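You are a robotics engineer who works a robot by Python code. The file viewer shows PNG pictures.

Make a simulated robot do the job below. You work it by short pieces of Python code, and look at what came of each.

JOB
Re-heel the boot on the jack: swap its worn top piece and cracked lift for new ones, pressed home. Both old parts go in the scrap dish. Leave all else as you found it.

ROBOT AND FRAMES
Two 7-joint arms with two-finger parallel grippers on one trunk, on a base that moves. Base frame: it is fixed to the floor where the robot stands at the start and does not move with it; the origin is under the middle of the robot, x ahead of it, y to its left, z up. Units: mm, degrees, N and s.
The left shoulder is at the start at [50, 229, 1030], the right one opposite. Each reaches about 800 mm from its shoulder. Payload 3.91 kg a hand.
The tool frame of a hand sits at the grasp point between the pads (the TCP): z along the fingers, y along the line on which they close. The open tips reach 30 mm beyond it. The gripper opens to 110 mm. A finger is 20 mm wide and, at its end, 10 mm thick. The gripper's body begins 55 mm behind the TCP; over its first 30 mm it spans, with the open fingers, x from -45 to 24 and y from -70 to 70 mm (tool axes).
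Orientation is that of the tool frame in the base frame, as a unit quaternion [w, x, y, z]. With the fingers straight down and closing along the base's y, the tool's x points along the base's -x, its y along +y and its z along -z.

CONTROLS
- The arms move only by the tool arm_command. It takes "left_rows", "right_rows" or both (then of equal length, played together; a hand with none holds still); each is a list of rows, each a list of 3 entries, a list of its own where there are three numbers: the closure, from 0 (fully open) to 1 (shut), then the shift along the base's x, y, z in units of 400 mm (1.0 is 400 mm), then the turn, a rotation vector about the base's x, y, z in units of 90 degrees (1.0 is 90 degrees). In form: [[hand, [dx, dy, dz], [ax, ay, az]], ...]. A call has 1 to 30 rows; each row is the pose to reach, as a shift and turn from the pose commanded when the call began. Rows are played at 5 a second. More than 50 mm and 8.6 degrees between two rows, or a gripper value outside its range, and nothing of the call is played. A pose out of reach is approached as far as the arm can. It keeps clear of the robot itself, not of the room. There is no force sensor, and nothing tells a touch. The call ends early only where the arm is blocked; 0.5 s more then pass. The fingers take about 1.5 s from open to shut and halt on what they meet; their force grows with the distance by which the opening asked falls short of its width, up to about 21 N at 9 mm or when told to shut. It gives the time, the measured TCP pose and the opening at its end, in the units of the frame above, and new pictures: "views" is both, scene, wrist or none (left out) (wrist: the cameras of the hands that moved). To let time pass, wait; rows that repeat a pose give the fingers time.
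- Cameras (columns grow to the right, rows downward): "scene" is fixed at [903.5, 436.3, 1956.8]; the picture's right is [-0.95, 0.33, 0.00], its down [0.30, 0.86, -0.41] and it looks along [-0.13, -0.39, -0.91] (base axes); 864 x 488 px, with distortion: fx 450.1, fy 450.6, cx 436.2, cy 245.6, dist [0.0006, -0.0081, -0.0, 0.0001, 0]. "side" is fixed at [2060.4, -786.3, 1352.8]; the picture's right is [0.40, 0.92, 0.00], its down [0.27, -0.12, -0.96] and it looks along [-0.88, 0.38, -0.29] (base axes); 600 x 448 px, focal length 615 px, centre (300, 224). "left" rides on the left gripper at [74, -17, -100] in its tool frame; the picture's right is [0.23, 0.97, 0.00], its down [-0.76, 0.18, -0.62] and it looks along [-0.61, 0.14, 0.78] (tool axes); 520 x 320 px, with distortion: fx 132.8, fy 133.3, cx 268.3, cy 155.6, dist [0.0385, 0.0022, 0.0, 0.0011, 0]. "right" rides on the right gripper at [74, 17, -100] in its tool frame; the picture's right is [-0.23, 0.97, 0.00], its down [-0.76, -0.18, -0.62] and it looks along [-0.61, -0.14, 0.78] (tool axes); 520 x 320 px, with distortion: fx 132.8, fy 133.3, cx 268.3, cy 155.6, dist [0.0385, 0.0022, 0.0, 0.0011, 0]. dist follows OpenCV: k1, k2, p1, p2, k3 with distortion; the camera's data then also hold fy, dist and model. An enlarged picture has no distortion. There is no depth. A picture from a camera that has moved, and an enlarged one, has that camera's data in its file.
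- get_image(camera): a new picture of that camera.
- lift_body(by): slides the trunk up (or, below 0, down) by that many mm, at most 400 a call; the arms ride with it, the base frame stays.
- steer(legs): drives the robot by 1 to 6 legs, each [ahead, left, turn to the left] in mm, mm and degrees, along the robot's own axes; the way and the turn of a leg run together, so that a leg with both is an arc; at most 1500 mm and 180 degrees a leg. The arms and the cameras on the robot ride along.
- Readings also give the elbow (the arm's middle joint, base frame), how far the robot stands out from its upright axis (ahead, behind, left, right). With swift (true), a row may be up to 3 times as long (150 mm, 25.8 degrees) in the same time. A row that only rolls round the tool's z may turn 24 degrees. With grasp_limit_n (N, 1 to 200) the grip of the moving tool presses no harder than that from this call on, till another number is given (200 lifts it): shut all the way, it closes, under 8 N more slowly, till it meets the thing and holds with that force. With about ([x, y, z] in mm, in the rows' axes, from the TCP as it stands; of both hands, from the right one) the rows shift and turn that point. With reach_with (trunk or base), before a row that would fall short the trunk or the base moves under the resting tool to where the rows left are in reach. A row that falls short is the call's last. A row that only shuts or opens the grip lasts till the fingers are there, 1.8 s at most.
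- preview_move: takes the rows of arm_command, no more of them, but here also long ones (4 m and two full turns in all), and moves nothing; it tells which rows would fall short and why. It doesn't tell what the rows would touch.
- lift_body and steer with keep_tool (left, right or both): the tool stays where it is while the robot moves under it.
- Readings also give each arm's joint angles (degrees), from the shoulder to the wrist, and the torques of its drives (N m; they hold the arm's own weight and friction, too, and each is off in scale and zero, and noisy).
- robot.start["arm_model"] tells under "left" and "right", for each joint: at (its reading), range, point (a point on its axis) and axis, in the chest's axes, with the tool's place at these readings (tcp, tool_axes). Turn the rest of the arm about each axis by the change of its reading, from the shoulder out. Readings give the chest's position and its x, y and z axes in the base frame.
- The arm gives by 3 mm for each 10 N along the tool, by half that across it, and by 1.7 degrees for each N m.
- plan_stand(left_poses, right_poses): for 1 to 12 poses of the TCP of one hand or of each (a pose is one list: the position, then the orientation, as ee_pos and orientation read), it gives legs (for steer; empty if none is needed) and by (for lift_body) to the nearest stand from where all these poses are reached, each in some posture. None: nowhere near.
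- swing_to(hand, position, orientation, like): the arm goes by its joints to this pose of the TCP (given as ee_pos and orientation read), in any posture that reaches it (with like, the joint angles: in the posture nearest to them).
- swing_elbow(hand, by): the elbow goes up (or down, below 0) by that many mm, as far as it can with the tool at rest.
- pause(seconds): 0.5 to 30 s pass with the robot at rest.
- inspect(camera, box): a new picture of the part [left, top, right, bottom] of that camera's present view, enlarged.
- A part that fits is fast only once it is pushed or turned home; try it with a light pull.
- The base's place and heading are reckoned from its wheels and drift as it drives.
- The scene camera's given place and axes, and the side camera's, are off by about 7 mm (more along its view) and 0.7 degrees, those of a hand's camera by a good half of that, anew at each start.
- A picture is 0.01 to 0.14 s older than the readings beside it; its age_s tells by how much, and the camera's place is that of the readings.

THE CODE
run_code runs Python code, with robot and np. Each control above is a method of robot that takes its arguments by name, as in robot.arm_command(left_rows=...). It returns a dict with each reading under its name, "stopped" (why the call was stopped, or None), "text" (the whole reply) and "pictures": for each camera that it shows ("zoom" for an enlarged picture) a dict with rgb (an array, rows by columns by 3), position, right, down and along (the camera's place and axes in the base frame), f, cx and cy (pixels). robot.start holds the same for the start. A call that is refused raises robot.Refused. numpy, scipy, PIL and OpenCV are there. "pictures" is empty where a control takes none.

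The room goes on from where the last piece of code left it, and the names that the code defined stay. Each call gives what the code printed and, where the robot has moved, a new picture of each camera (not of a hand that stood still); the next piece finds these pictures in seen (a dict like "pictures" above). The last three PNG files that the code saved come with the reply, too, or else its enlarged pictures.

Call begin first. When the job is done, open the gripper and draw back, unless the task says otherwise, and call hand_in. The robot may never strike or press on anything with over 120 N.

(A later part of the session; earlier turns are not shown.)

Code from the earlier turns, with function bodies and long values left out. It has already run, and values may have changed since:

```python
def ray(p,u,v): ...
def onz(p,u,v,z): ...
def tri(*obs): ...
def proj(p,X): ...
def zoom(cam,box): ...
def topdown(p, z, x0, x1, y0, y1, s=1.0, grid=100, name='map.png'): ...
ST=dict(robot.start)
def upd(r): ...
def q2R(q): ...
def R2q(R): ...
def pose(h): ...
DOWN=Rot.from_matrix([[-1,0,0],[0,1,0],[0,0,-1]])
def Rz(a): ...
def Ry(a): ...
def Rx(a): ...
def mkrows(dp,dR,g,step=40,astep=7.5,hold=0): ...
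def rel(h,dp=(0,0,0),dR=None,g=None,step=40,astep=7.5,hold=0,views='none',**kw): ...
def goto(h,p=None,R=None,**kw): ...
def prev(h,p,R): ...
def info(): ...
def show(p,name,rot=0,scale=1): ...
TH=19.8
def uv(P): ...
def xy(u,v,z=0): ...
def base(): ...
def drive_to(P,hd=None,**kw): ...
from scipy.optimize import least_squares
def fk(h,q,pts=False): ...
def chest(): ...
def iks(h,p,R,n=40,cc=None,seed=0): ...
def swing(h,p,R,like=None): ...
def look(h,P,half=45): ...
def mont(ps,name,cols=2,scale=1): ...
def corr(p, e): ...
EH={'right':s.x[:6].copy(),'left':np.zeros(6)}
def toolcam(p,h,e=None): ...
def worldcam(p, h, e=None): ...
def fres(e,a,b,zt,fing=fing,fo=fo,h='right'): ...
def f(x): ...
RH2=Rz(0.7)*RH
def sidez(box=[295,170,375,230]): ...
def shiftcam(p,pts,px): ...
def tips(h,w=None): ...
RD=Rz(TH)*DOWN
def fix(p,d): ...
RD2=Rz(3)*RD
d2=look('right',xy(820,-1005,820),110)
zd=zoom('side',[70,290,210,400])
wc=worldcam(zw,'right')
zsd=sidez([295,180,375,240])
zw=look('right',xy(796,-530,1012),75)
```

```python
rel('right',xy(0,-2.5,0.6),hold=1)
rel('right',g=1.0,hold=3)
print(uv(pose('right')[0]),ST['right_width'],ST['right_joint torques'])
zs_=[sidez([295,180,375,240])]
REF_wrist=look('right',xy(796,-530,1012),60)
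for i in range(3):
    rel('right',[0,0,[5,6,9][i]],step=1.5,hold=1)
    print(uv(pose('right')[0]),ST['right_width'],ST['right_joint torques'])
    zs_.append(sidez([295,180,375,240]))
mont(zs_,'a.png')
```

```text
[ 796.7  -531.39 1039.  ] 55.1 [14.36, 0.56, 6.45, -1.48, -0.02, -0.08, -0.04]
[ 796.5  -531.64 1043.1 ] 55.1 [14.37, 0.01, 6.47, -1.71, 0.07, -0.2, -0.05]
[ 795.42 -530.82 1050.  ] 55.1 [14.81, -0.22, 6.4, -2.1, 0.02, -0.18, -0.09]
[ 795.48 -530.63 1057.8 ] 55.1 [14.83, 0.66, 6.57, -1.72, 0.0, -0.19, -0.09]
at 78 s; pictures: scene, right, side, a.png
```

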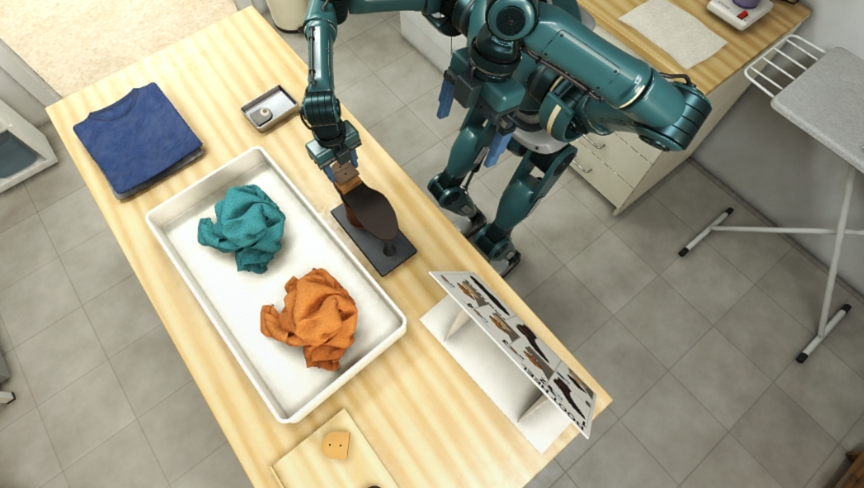

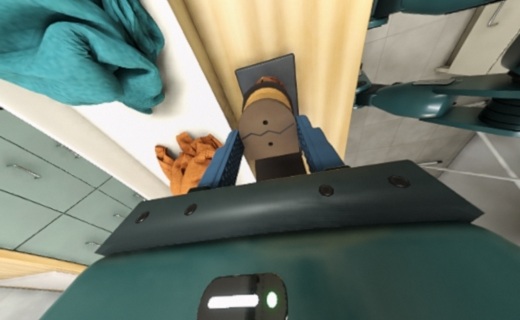

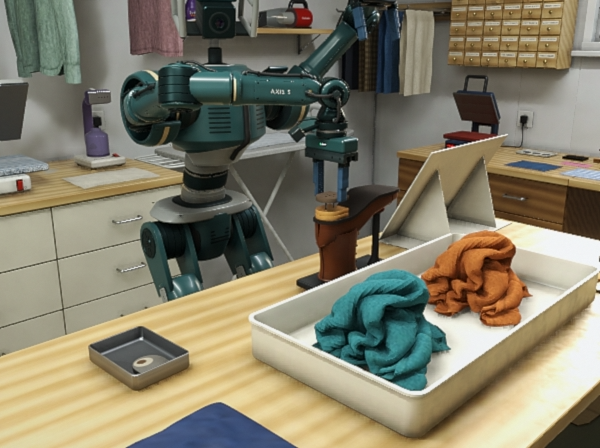

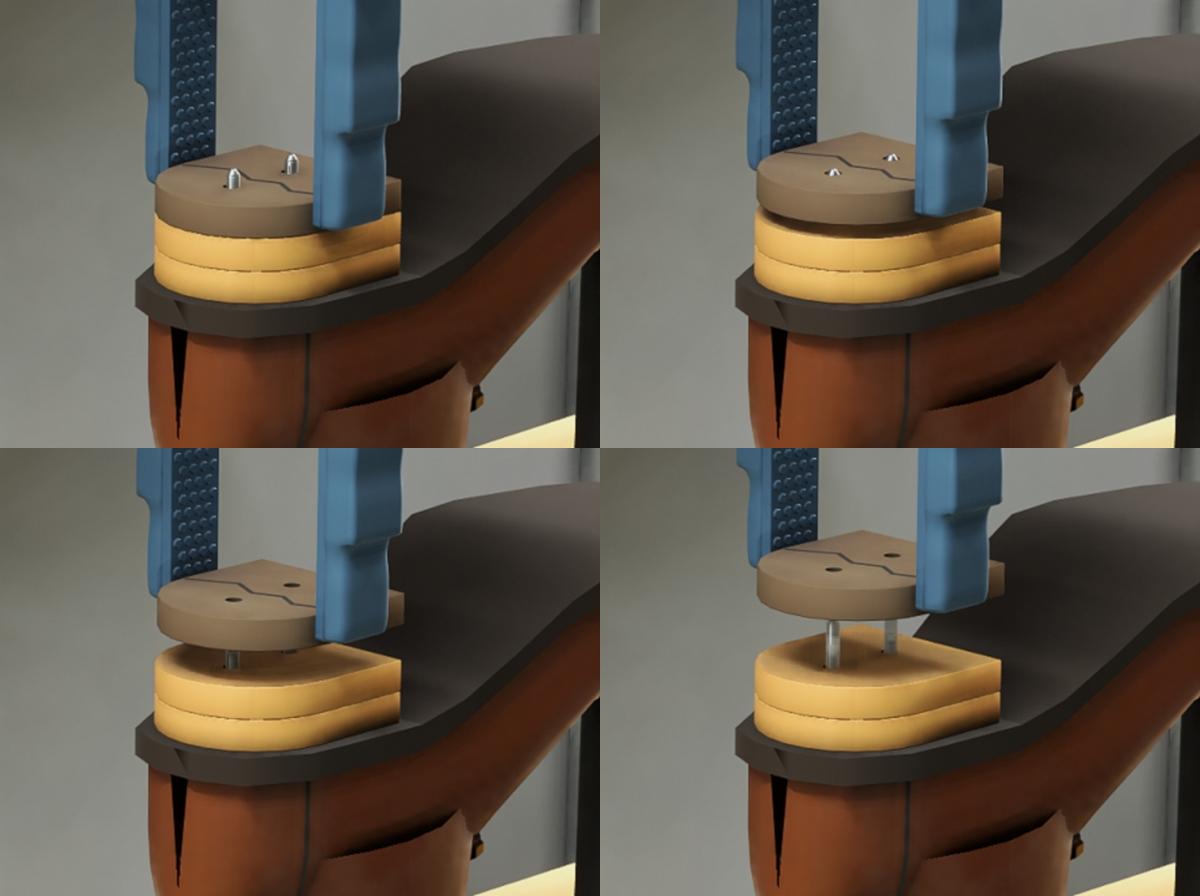

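```python
REF=dict(side=sidez([295,180,375,240]),scene=zoom('scene',[315,145,375,195]),wrist=zoom('right',[215,65,325,175]),pose=pose('right'))
rel('right',[0,0,40],step=10)
goto('right',xy(790,-750,1080),Rz(45)*RD)
goto('right',xy(773,-1005,960),RD2)
goto('right',xy(773,-1005,885),RD2,step=20,hold=2)
zd=zoom('side',[70,290,210,400]);show(zd,'a.png',0,1.5)
d2=look('right',xy(765,-1005,830),110);show(d2,'b.png',0,2)
show(zoom('scene',[225,60,320,145]),'c.png')
```

```text
right at [ 995.6 -438.6 1081.1] err [-1.75 -0.54  1.1 ] rot err [-0.28  0.23 -0.12] w 55.1
right at [1070.6 -681.4  958.7] err [ 2.87  2.34 -1.3 ] rot err [ 0.09 -0.45  0.38] w 55.1
right at [1066.9 -683.3  886. ] err [-0.83  0.44  1.  ] rot err [ 0.38 -0.16 -0.07] w 55.1
at 85 s; pictures: scene, right, side, a.png, b.png, c.png
```

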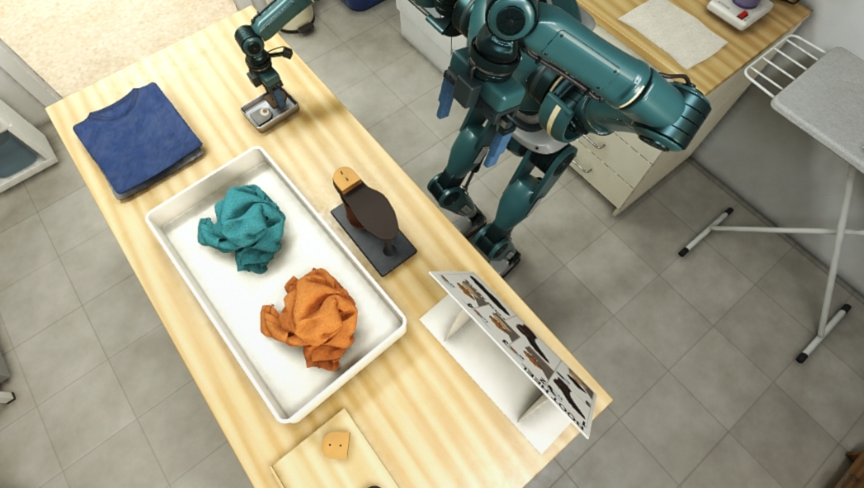

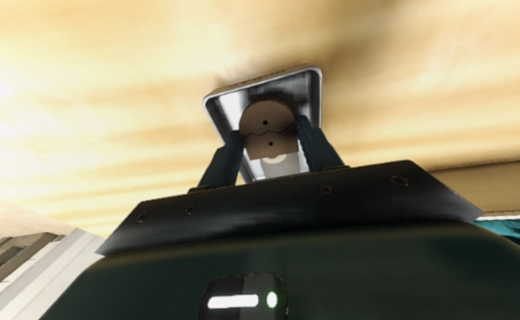

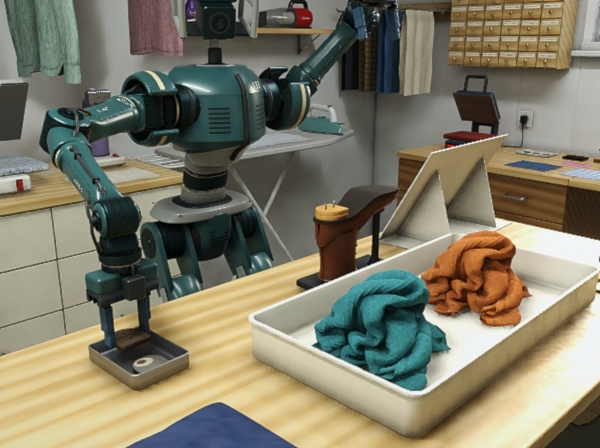

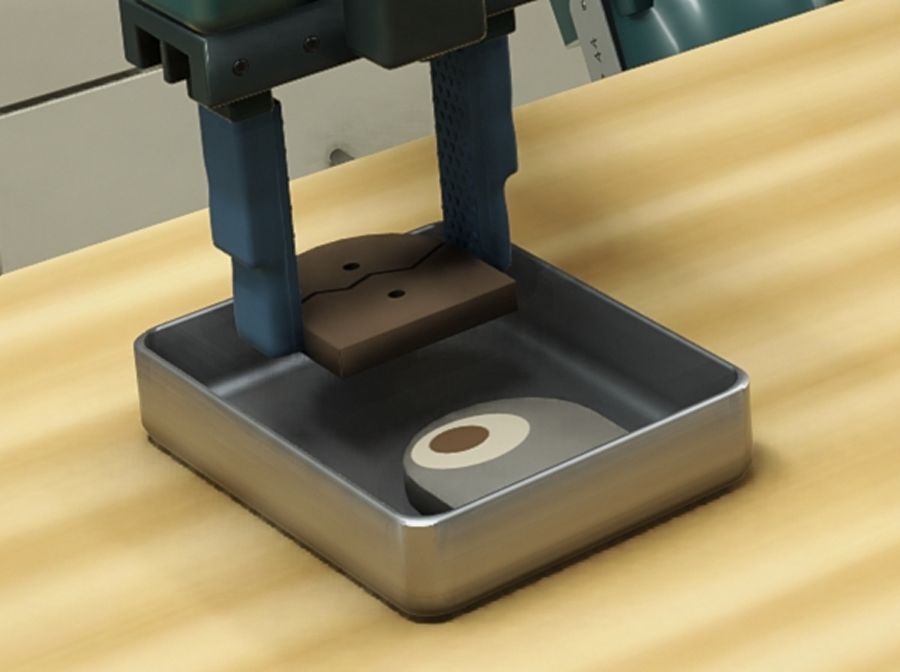

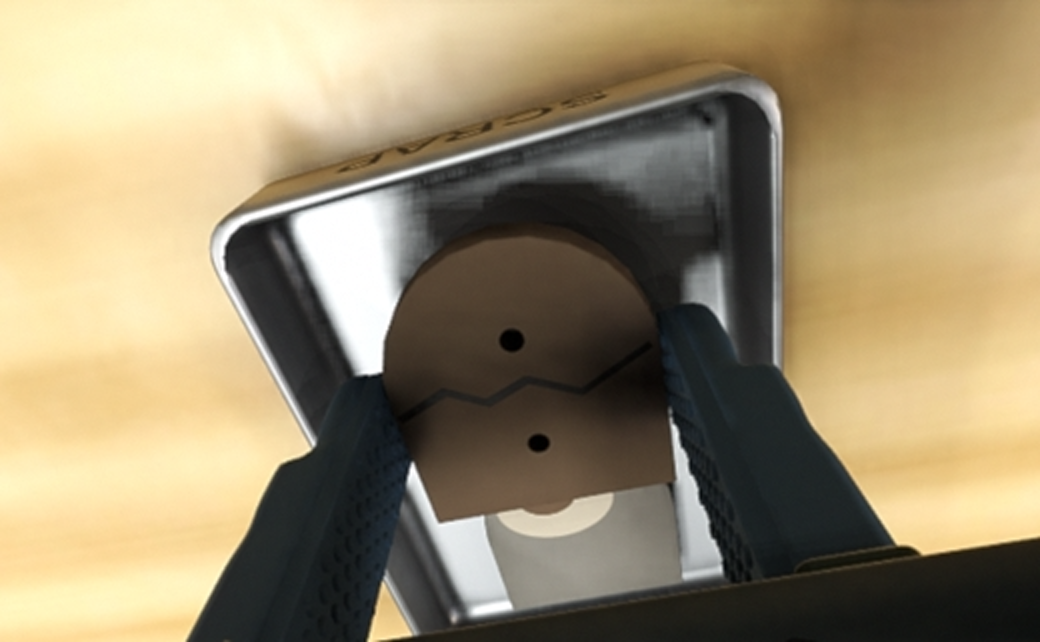

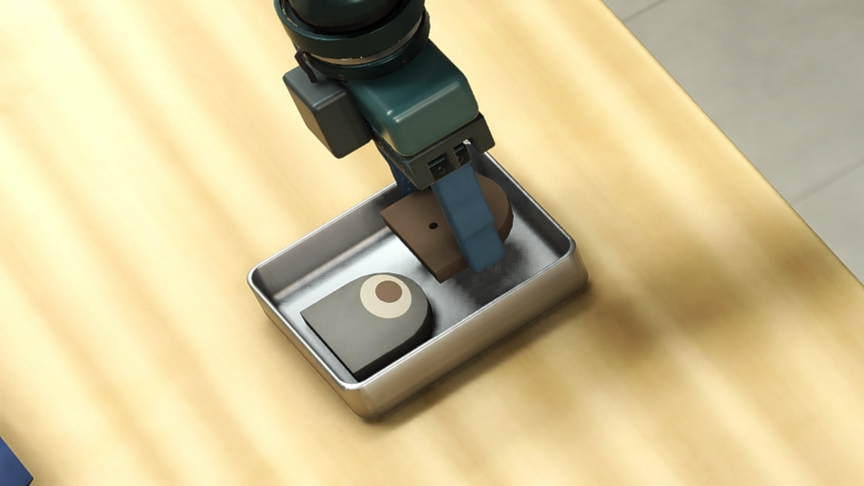

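```python
rel('right',xy(1,0,-24),step=6,hold=1);print(uv(pose('right')[0]))
rel('right',xy(0,0,-6),step=2,hold=1);print(uv(pose('right')[0]),ST['right_joint torques'])
rel('right',g=0.38,hold=4)
rel('right',[0,0,80],step=15)
show(zoom('scene',[225,60,320,145]),'c.png')
goto('right',xy(700,-900,1080),RD)
show(zoom('side',[70,290,210,400]),'a.png',0,1.5)
show(sidez([295,180,375,240]),'b.png',0,2)
info()
```

```text
[  772.8  -1006.05   861.1 ]
[  772.73 -1005.07   855.4 ] [10.16, 0.94, 4.29, -1.43, -0.01, -0.02, 0.0]
right at [ 963.8 -609.8 1079.9] err [ 0.32 -0.12 -0.1 ] rot err [ 0.06 -0.34  0.24] w 67.9
left_ee_pos [709.8, -1.1, 1379.9]
left_orientation [0.13, -0.163, 0.978, 0.021]
left_width 110.1
left_joint angles [155.8, 41.2, -109.4, 87.0, -53.6, 107.3, -135.2]
left_elbow [434.3, 102.5, 1409.1]
right_ee_pos [963.8, -609.8, 1079.9]
right_orientation [0.003, -0.174, 0.985, 0.0]
right_width 67.9
right_joint angles [117.1, 74.7, -107.7, 97.8, 97.9, -97.2, 21.6]
right_elbow [727.8, -796.1, 1229.1]
trunk travel left (down, up) [-409.0, 94.0]
robot x, y, heading [421.3, -345.7, 18.9]
stands out [470.0, 295.0, 490.0, 584.0]
chest position [421.5, -344.1, 1188.6]
at 92 s; pictures: scene, right, side, c.png, a.png, b.png
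```

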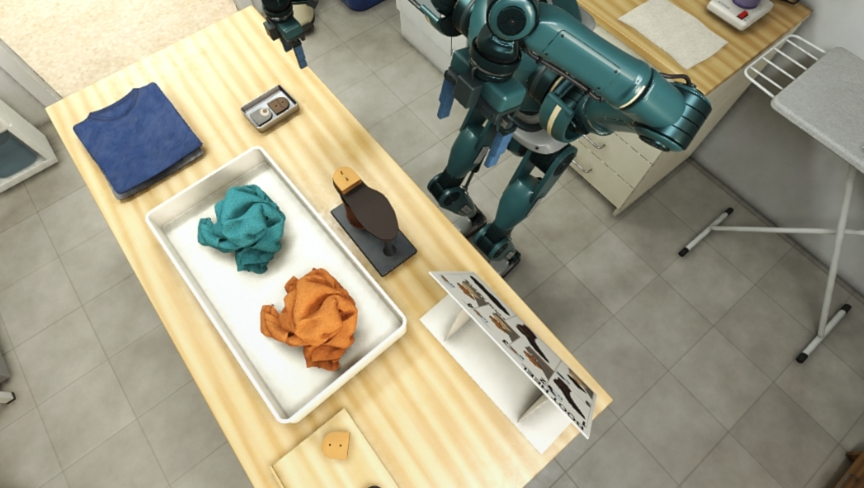

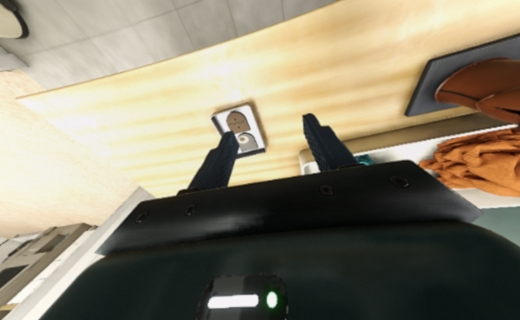

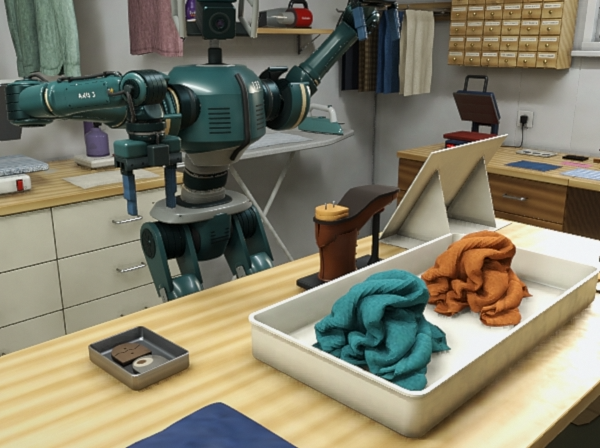

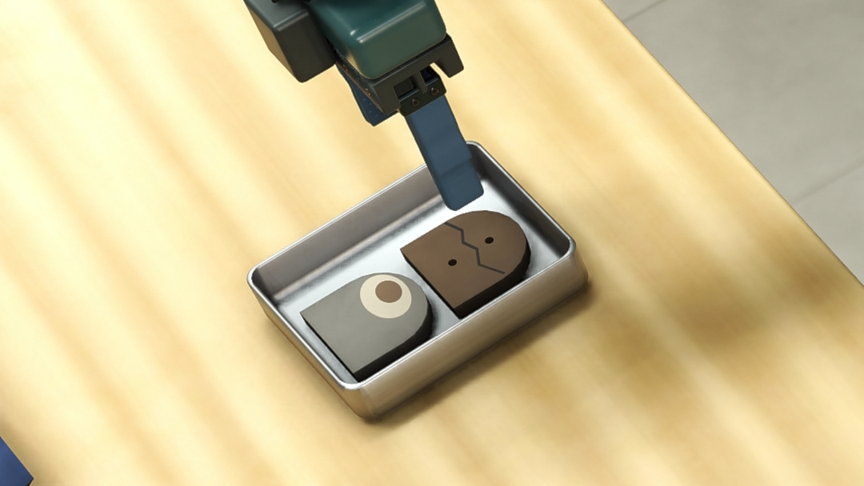

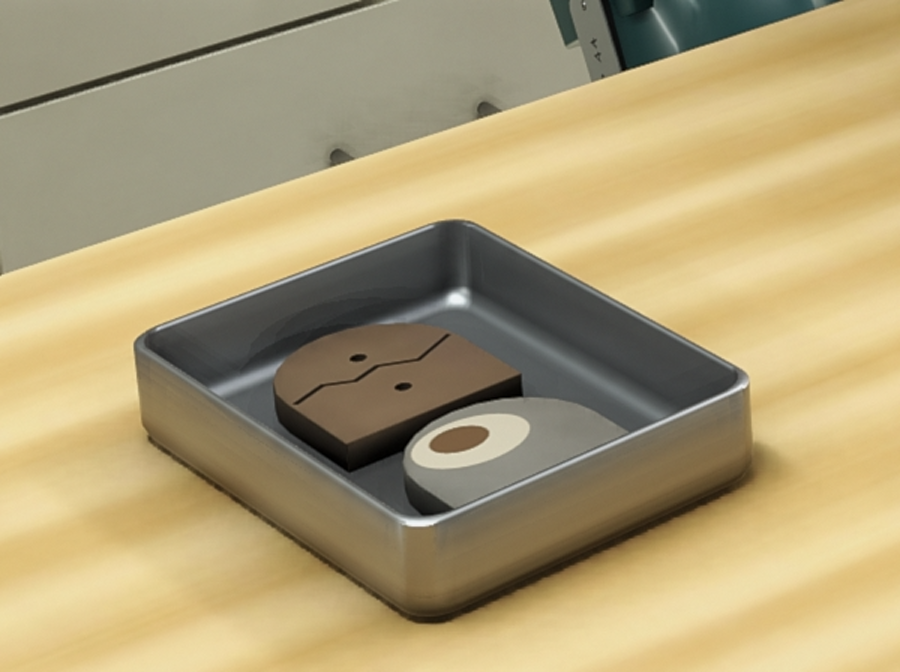

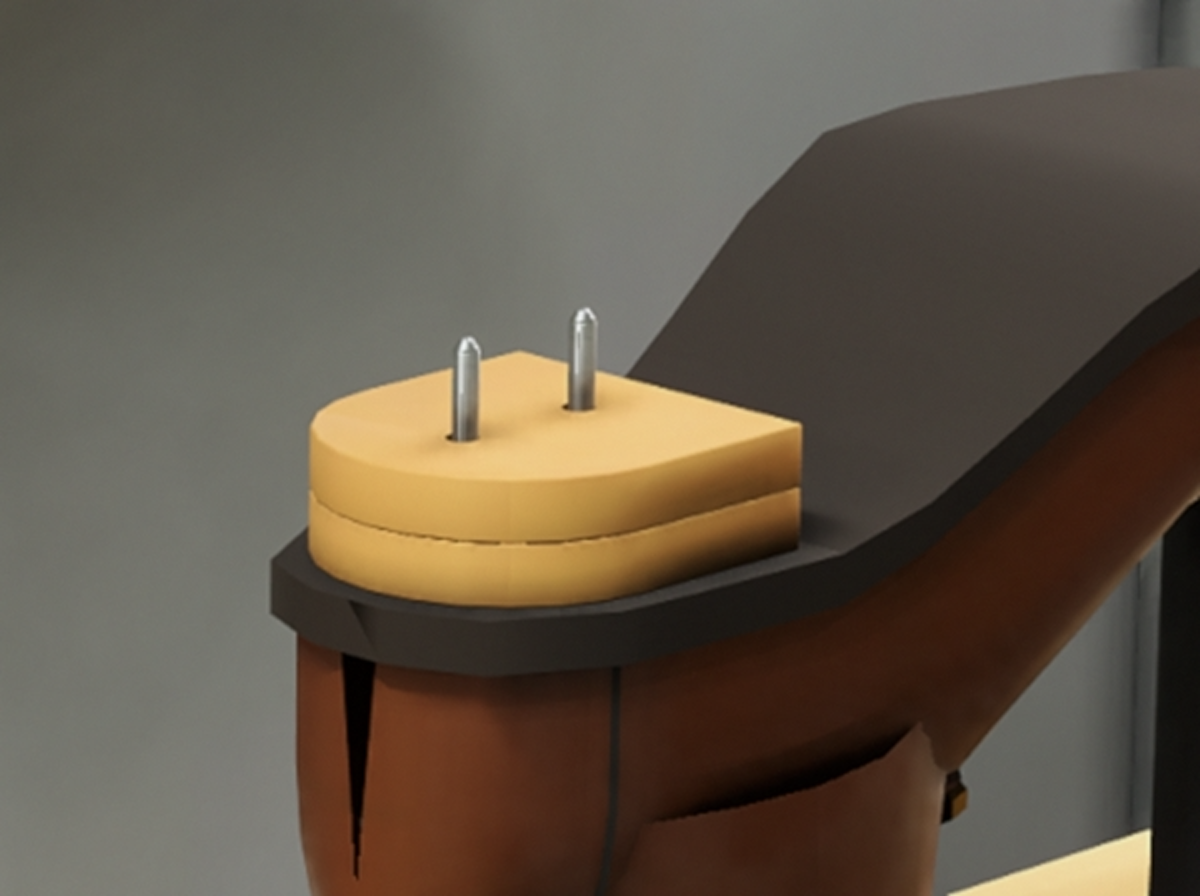

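```python
goto('right',xy(690,-660,1220),Rz(20)*RD,g=0)
print(ST['right_joint angles'],ST['stands out'])
fingL=[]
for g in (0.45,0.8,0):
    rel('left',g=g,hold=4)
    z=zoom('left',[180,85,360,195]);z['tool']=pose('left');z['w']=ST['left_width'];fingL.append(z);print(z['w'],z['rgb'].shape)
mont(fingL,'a.png',1,2)
show(look('left',xy(1170,30,820),45),'b.png',2,2)
```

```text
right at [ 872.1 -385.3 1222.4] err [-0.67  1.95  2.4 ] rot err [-0.26  0.39 -0.39] w 110.0
[126.5, 42.1, -96.9, 98.6, 120.0, -103.6, 38.1] [461.0, 295.0, 490.0, 487.0]
60.6 (321, 520, 3)
21.9 (321, 520, 3)
109.8 (321, 520, 3)
at 100 s; pictures: scene, right, side, a.png, b.png
```

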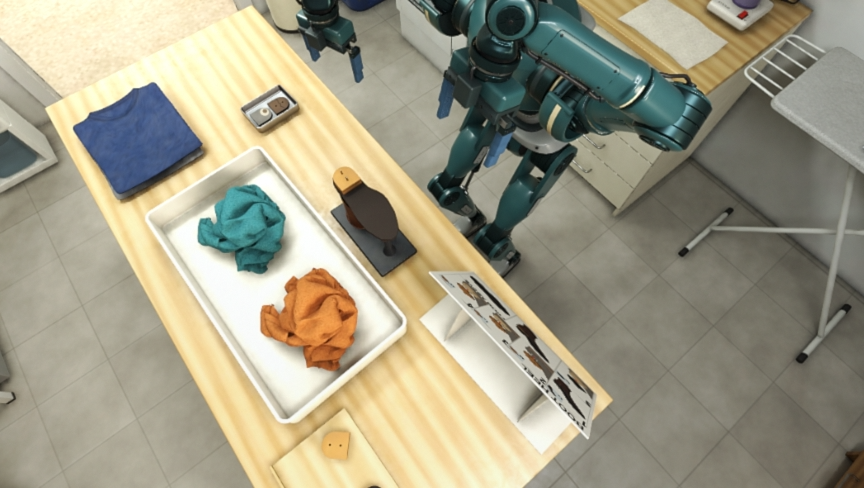

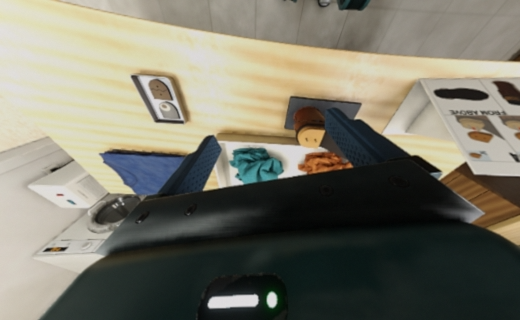

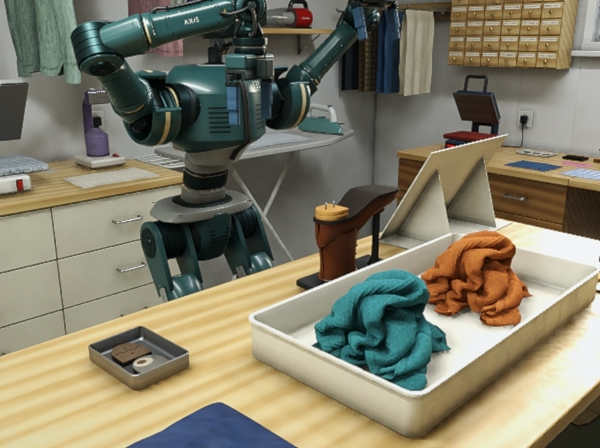

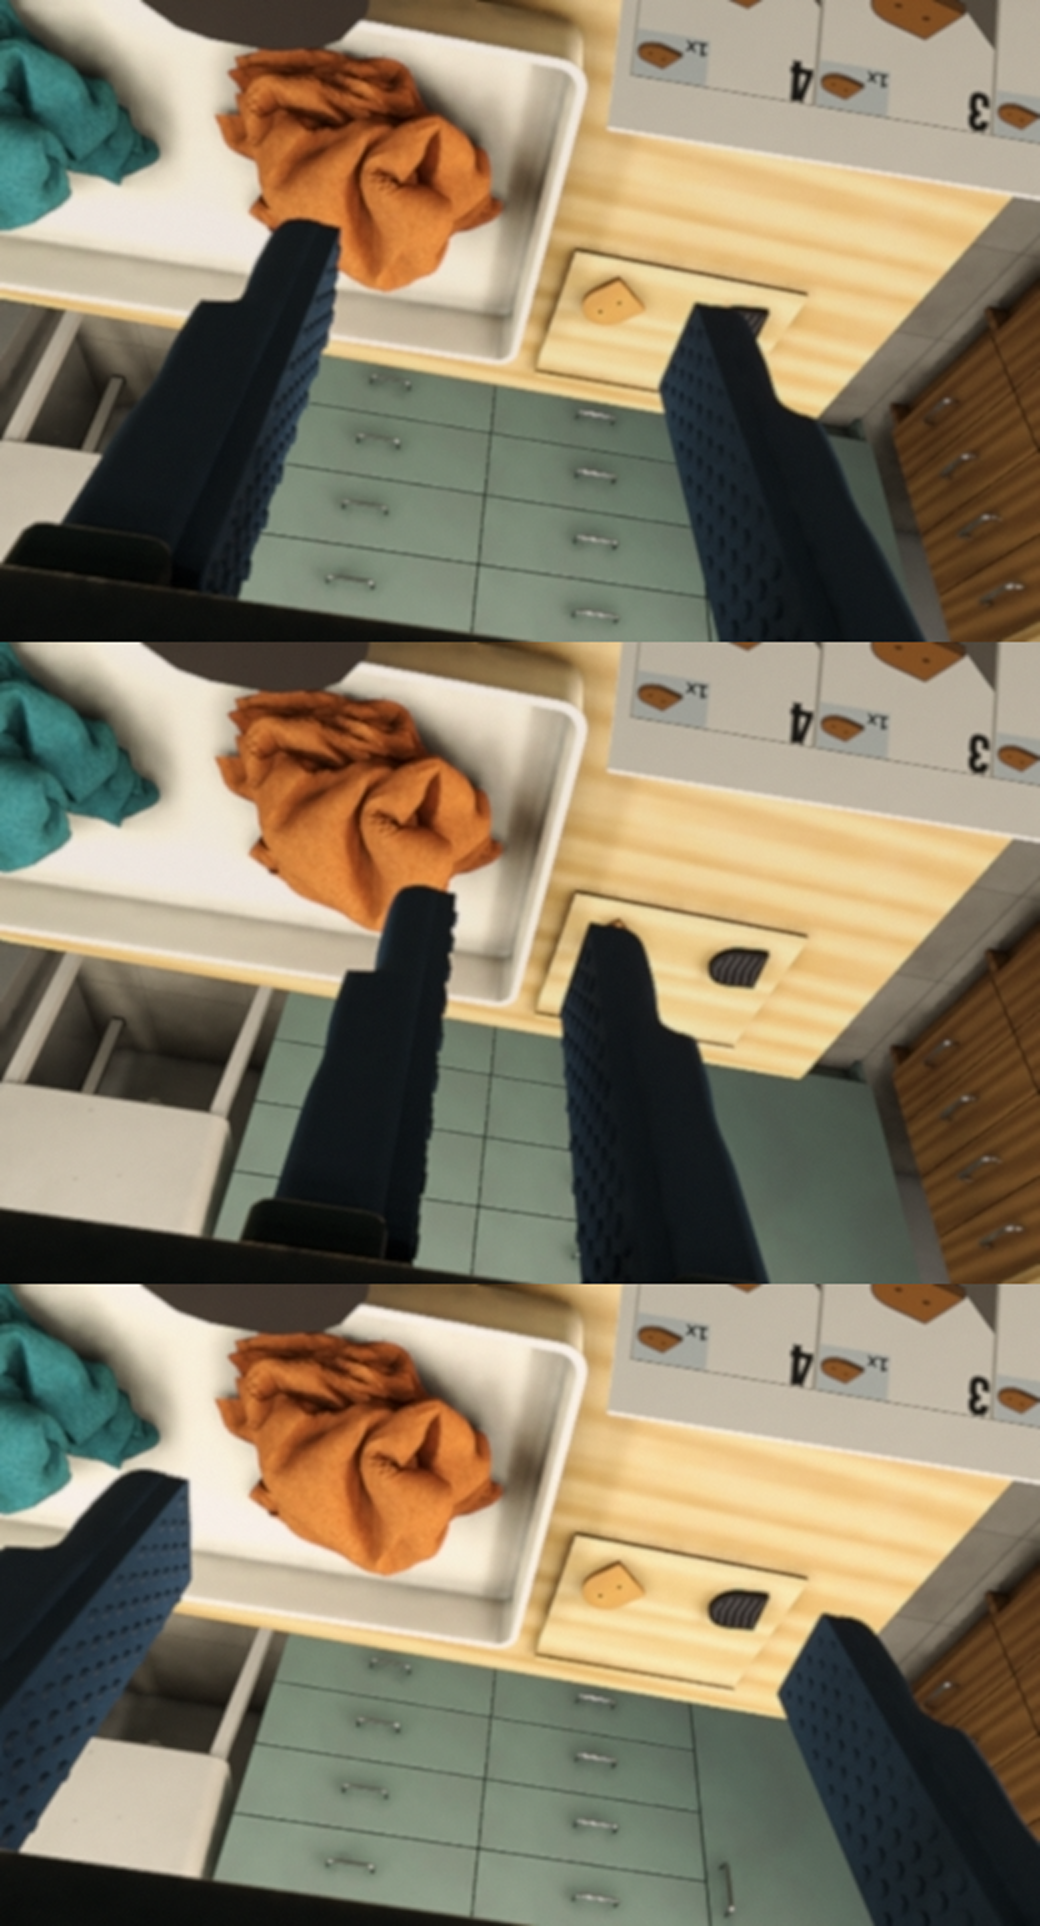

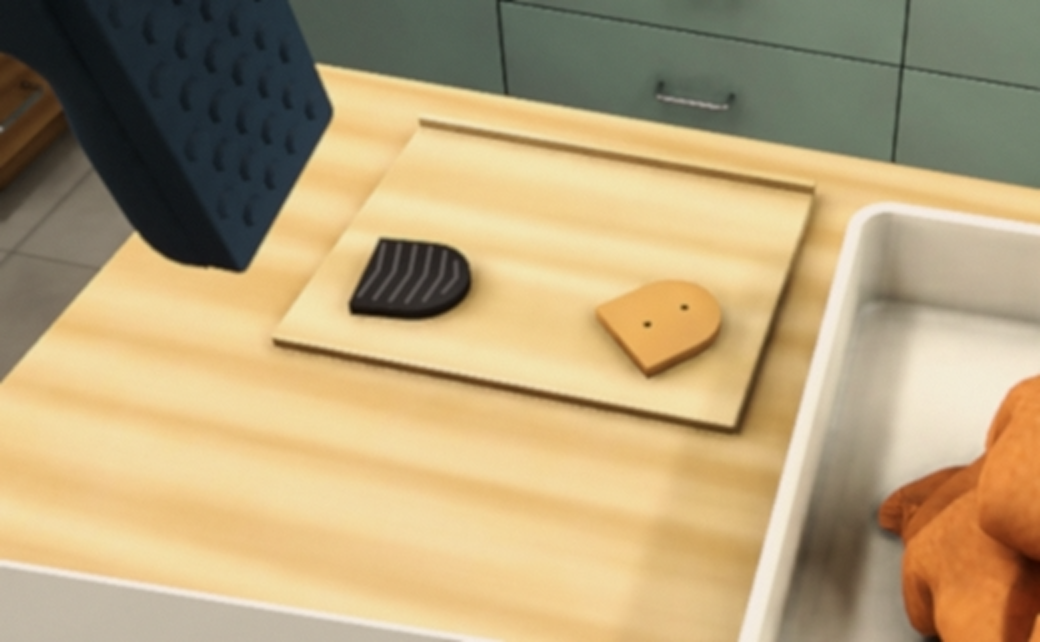

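```python
foL=[(0,1,-1,340,229),(0,1,1,694,304),(0,-1,1,659,388),(1,1,-1,455,252),(1,1,1,589,282),(1,-1,1,561,368),(2,1,-1,189,197),(2,-1,-1,191,298),(2,1,1,823,331),(2,-1,1,778,409)]
sl=least_squares(lambda e:np.r_[fres(e,9.6,1.06,29.42,fingL,foL,'left')/0.7,e[:3]/5,e[3:]/0.4],np.zeros(6));print(sl.x,sl.fun)
EH['left']=sl.x.copy()
zb=look('left',xy(1170,30,820),45);wb=worldcam(zb,'left')
def r2(u_,v_): return (1040-u_)/2-.5,(642-v_)/2-.5
for n,p in dict(l1=(597,312),l2=(647,369),h1=(647,324),h2=(684,307),t1=(380,239),t2=(350,305),t3=(471,272),b1=(275,340),b2=(738,427),b3=(815,188)).items(): print(n,uv(onz(wb,*r2(*p),832)))
drive_to(xy(230,540))
info()
```

```text
[-1.82  0.98  8.89  0.27 -0.    0.23] [ 0.33  0.02  0.71 -0.5  -0.49 -0.36 -0.2   0.69  0.98 -0.44  0.21  0.58 -0.48  0.11  0.14 -0.32 -0.45 -0.72 -0.84  0.94 -0.36  0.2   1.78  0.67 -0.01  0.57]
l1 [1169.97  -24.16  832.  ]
l2 [1135.59  -64.29  832.  ]
h1 [1168.2   -53.83  832.  ]
h2 [1186.53  -69.68  832.  ]
t1 [1194.43  116.6   832.  ]
t2 [1139.59  108.35  832.  ]
t3 [1182.06   55.37  832.  ]
b1 [1104.56  134.24  832.  ]
b2 [1108.42 -122.27  832.  ]
b3 [1309.48 -117.5   832.  ]
base [ 37.5 580.   18.4] uv [231.75 533.01   0.  ]
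left_ee_pos [328.3, 921.6, 1378.7]
left_orientation [0.13, -0.158, 0.979, 0.02]
left_width 109.8
left_joint angles [155.7, 41.4, -109.5, 87.3, -53.6, 107.1, -135.1]
left_elbow [51.7, 1026.7, 1408.5]
right_ee_pos [486.7, 536.3, 1220.4]
right_orientation [-0.003, -0.333, 0.943, -0.001]
right_width 110.0
right_joint angles [126.5, 42.1, -96.9, 98.7, 120.0, -103.5, 38.1]
right_elbow [405.0, 257.4, 1332.5]
trunk travel left (down, up) [-410.0, 93.0]
robot x, y, heading [37.5, 580.0, 18.4]
stands out [460.0, 295.0, 492.0, 486.0]
chest position [37.5, 579.8, 1189.9]
at 108 s; pictures: scene, right, left, side, 170_zoom.png
```

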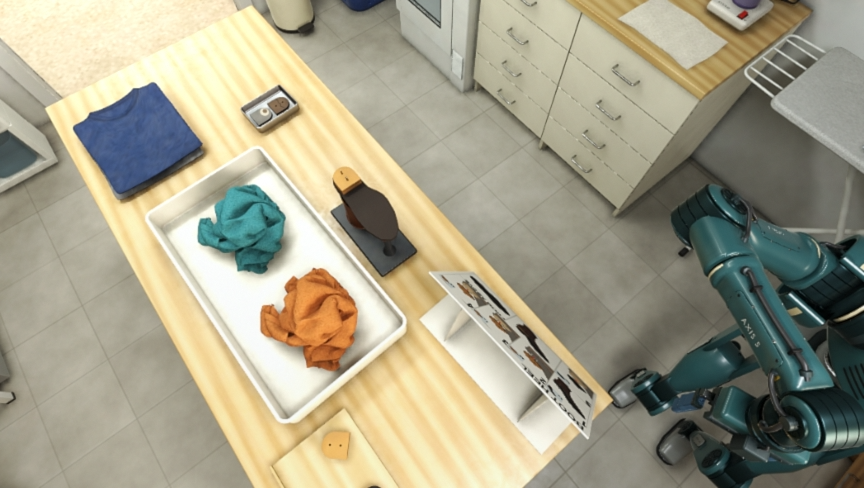

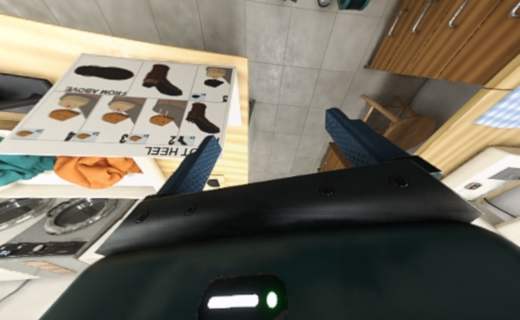

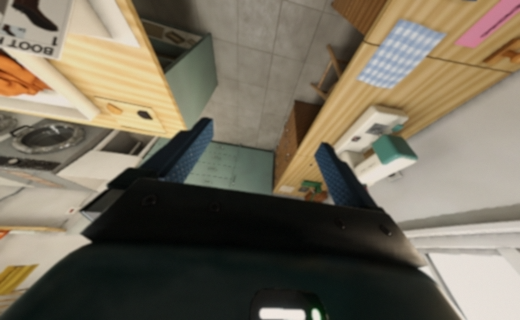

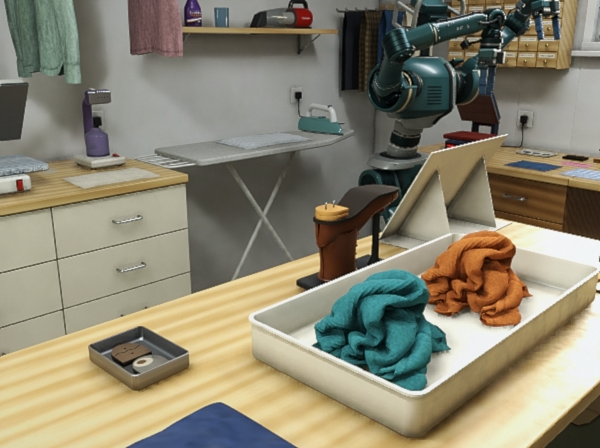

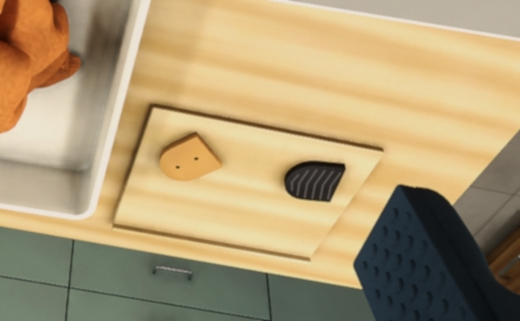

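```python
wl=dict(seen['left']);wl['tool']=pose('left');wl=worldcam(wl,'left')
for n,(a,b,z) in dict(panel1=(211,33,0),panel2=(217,84,0),tabcorner=(186,136,816),tabedge=(140,14,816),deskfloor1=(332,5,0),desk2=(295,101,0),desk3=(276,152,0),green=(240,146,0),desktop1=(362,41,760),desktop2=(276,191,760),stool=(329,45,0),stool2=(311,85,0)).items(): print(n,uv(onz(wl,a,b,z)).round())
show(zoom('left',[110,0,420,195]),'a.png',2,2)
```

```text
panel1 [939. 244.   0.]
panel2 [1346.  239.    0.]
tabcorner [1306.  265.  816.]
tabedge [716. 299. 816.]
deskfloor1 [ 616. 1115.    0.]
desk2 [1336. 1119.    0.]
desk3 [2315. 1133.    0.]
green [2323.  505.    0.]
desktop1 [ 630. 1081.  760.]
desktop2 [2186. 1125.  760.]
stool [ 810. 1216.    0.]
stool2 [1134. 1217.    0.]
at 108 s; pictures: a.png
```

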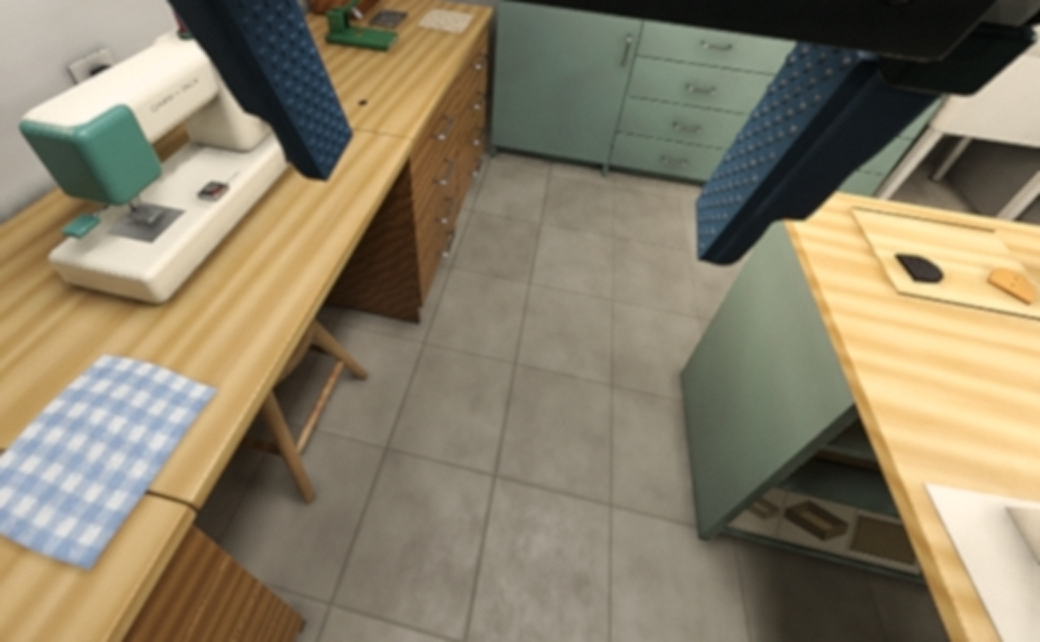

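```python
drive_to(xy(260,620),TH-90)
print(ST['stands out'])
drive_to(xy(700,630))
info()
show(zoom('scene',[440,330,700,488]),'a.png')
```

```text
base [ 38.3 669.7 -70.3] uv [262.89 617.13   0.  ]
[461.0, 295.0, 490.0, 487.0]
base [445.1 831.2 -70.6] uv [700.34 631.29   0.  ]
left_ee_pos [791.2, 547.7, 1379.4]
left_orientation [0.109, 0.572, 0.809, -0.077]
left_width 109.8
left_joint angles [155.7, 41.4, -109.5, 87.3, -53.6, 107.1, -135.1]
left_elbow [891.2, 828.5, 1414.2]
right_ee_pos [409.7, 382.3, 1221.4]
right_orientation [-0.003, 0.423, 0.906, 0.002]
right_width 110.0
right_joint angles [126.5, 42.2, -96.9, 98.7, 120.0, -103.5, 38.1]
right_elbow [130.3, 456.4, 1333.7]
trunk travel left (down, up) [-410.0, 93.0]
robot x, y, heading [445.1, 831.2, -70.6]
stands out [461.0, 295.0, 491.0, 487.0]
chest position [444.1, 832.0, 1190.2]
at 118 s; pictures: scene, right, left, side, a.png
```

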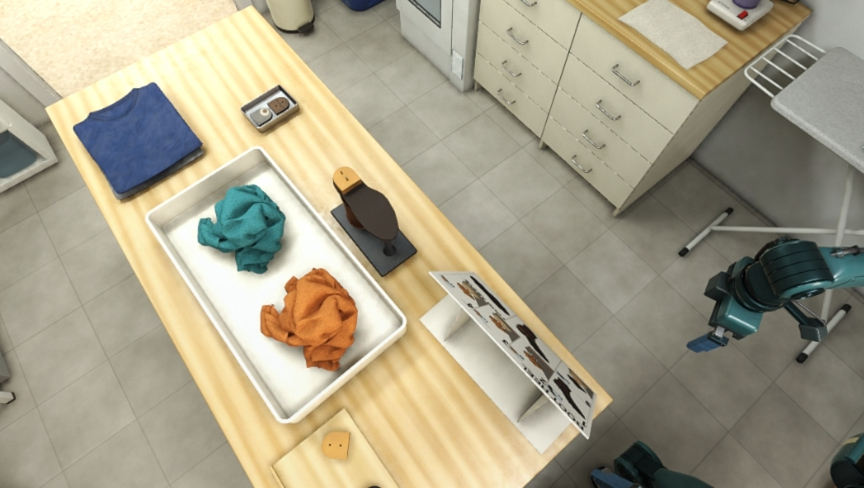

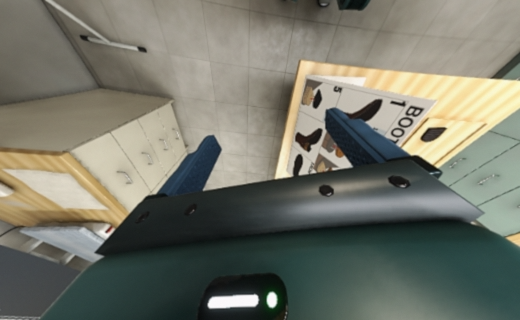

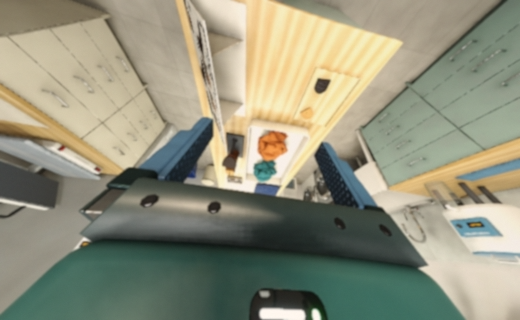

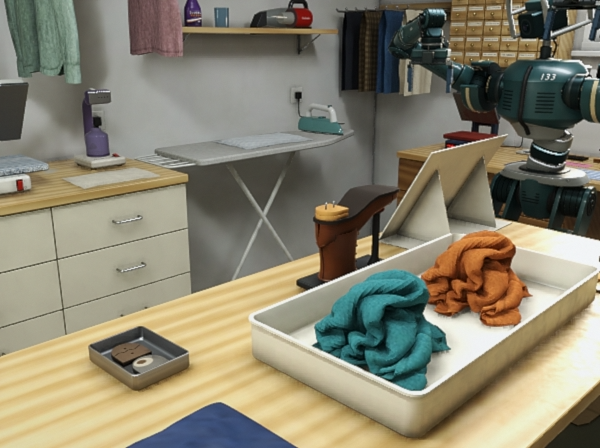

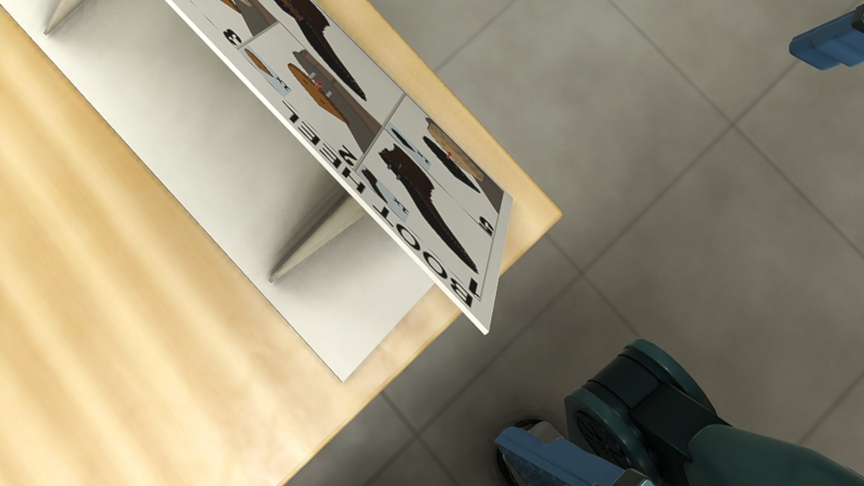

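```python
wr=dict(seen['right']);wr['tool']=pose('right');wr=worldcam(wr,'right')
X,res=tri((seen['scene'],622,448),(wr,352,10));print('knee',uv(X),res)
for z in(350,450,550):print(uv(onz(seen['scene'],620,446,z)),uv(onz(wr,352,10,z)))
print('foot',uv(onz(seen['scene'],590,462,30)),uv(onz(wr,323,7,30)))
print('corner',uv(onz(seen['scene'],612,400,816)),uv(onz(wr,300,60,816)))
def Rdir(du,dv): # tool +x along this direction (uv), fingers down
    return Rz(TH+np.degrees(np.arctan2(dv,du))+180)*DOWN
RLIFT=Rdir(18.3,-15.8);RTOP=Rdir(0.15,-1)
def cc_at(u,v,z,hd): return xy(u,v,z),Rz(hd).as_matrix()
for (u,v,z) in [(1000,560,1110),(1000,590,1080)]:
    print(u,v,z);iks('left',xy(1175,-60,856),RLIFT,10,cc_at(u,v,z,TH-90));print();iks('right',xy(1170,85,856),RTOP,10,cc_at(u+200,v,z,TH-90))
```

```text
knee [679.23 362.54 877.01] [4.98 4.98]
[524.24 472.73 350.  ] [887.55 467.58 350.  ]
[553.72 449.82 450.  ] [848.16 448.6  450.  ]
[583.2 426.9 550. ] [808.77 429.63 550.  ]
foot [562.9  511.22  30.  ] [825.19 522.76  30.  ]
corner [599.87 285.57 816.  ] [603.71 271.59 816.  ]
1000 560 1110
33 [ 86.  17. -96.  47. -88.  82.  78.] elbow uv [1303.  209. 1087.]
30 [  83.   17.  -88.   47.   85.  -85. -102.] elbow uv [1303.  211. 1073.]
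1 [ 68. -22.  45.  47. 130.  99.  37.] elbow uv [1125.  234. 1011.]
0 [  99.  -23.  132.   47. -124.  -69. -145.] elbow uv [1122.  220. 1141.]

37 [  90.   16. -102.   86.  -89.   78.   61.] elbow uv [ 902.  207. 1106.]
33 [  86.   17.  -97.   86.   87.  -82. -119.] elbow uv [ 899.  209. 1088.]
1000 590 1080
24 [ 88.   8. -93.  26. -88.  86.  68.] elbow uv [1250.  230. 1065.]
24 [  85.    7.  -83.   26.   82.  -88. -113.] elbow uv [1250.  231. 1057.]
6 [ 81. -17.  62.  26. 116.  93.  43.] elbow uv [1158.  240. 1041.]
6 [  82.  -17.   69.   26.  -70.  -91. -138.] elbow uv [1156.  240. 1046.]
5 [  88.  -18.   93.   26.  -93.  -86. -139.] elbow uv [1153.  239. 1066.]

35 [  93.   14. -101.   78.  -85.   80.   55.] elbow uv [ 914.  235. 1094.]
29 [  88.   15.  -94.   78.   89.  -86. -125.] elbow uv [ 911.  235. 1069.]
at 118 s; pictures: none, as the robot has not moved
```

```python
drive_to(xy(1250,610))
drive_to(xy(1250,570))
upd(robot.lift_body(by=-70))
print(uv(pose('right')[0]),ST['right_joint angles'])
prev('right',xy(1150,110,1020),Rdir(-1,-0.3))
```

```text
base [ 979.7 1005.6  -70.1] uv [1262.42  614.29    0.  ]
base [980.4 958.1 -70.1] uv [1246.98  569.36    0.  ]
[1064.09  159.37 1153.3 ] [126.5, 42.1, -96.8, 98.6, 120.0, -103.6, 38.1]
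every row is in reach
at 127 s; pictures: scene, right, left, side
```

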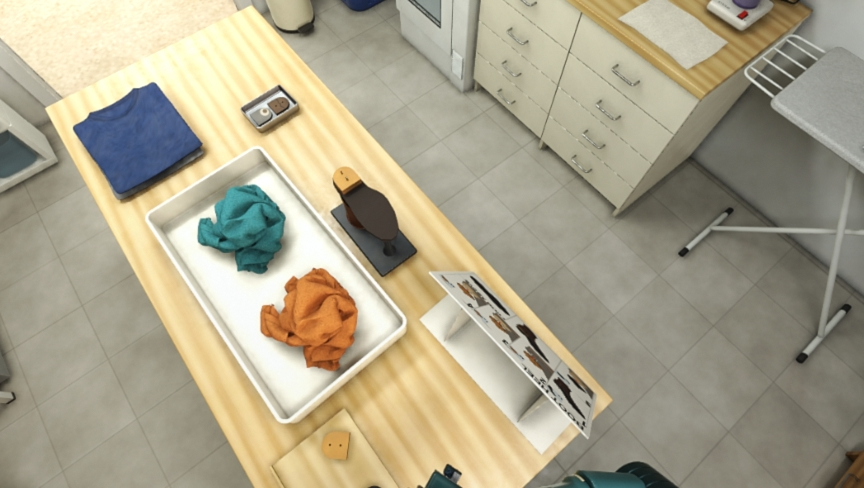

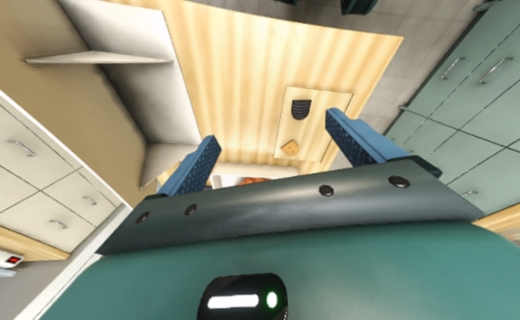

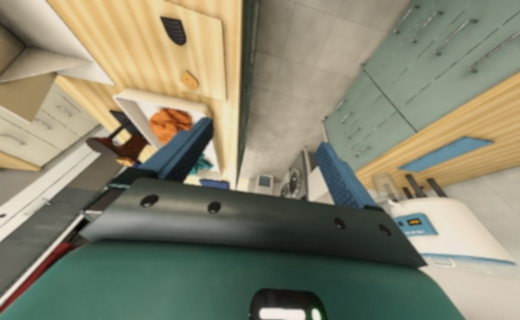

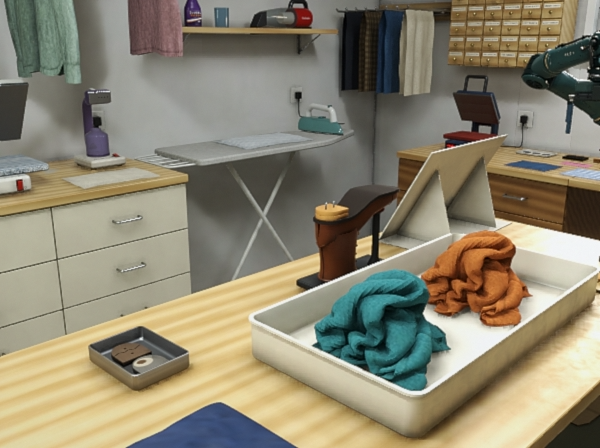

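```python
goto('right',xy(1150,110,1020),Rdir(-1,0.5),hold=1)
print(ST['right_joint angles'],uv(ST['right_elbow']))
goto('right',xy(1160,90,950),Rdir(-1,-0.3),hold=1)
print(ST['right_joint angles'],uv(ST['right_elbow']))
tv=[look('right',xy(1170,85,832),60)]
goto('right',xy(1165,85,920),RTOP,hold=1)
print(ST['right_joint angles'],uv(ST['right_elbow']))
tv.append(look('right',xy(1170,85,832),60))
mont(tv,'a.png',1,2)
```

```text
right at [1042.7  493.4 1017.3] err [-2.05  0.35 -2.7 ] rot err [ 0.01  0.23 -0.  ] w 110.0
[108.0, 29.2, -98.0, 95.4, 105.7, -89.7, 1.7] [ 884.9   252.37 1205.3 ]
right at [1062.9  475.3  952.3] err [ 1.96 -2.32  2.3 ] rot err [ 0.22  0.07 -0.03] w 110.0
[100.2, 26.0, -99.7, 90.8, 99.4, -84.8, -42.9] [ 901.13  241.96 1165.2 ]
right at [1066.9  476.7  917.7] err [-0.43  2.1  -2.3 ] rot err [ 0.3  -0.18  0.08] w 110.0
[93.1, 25.4, -97.2, 90.0, 93.2, -84.0, -124.4] [ 903.74  234.43 1139.3 ]
at 133 s; pictures: scene, right, side, a.png
```

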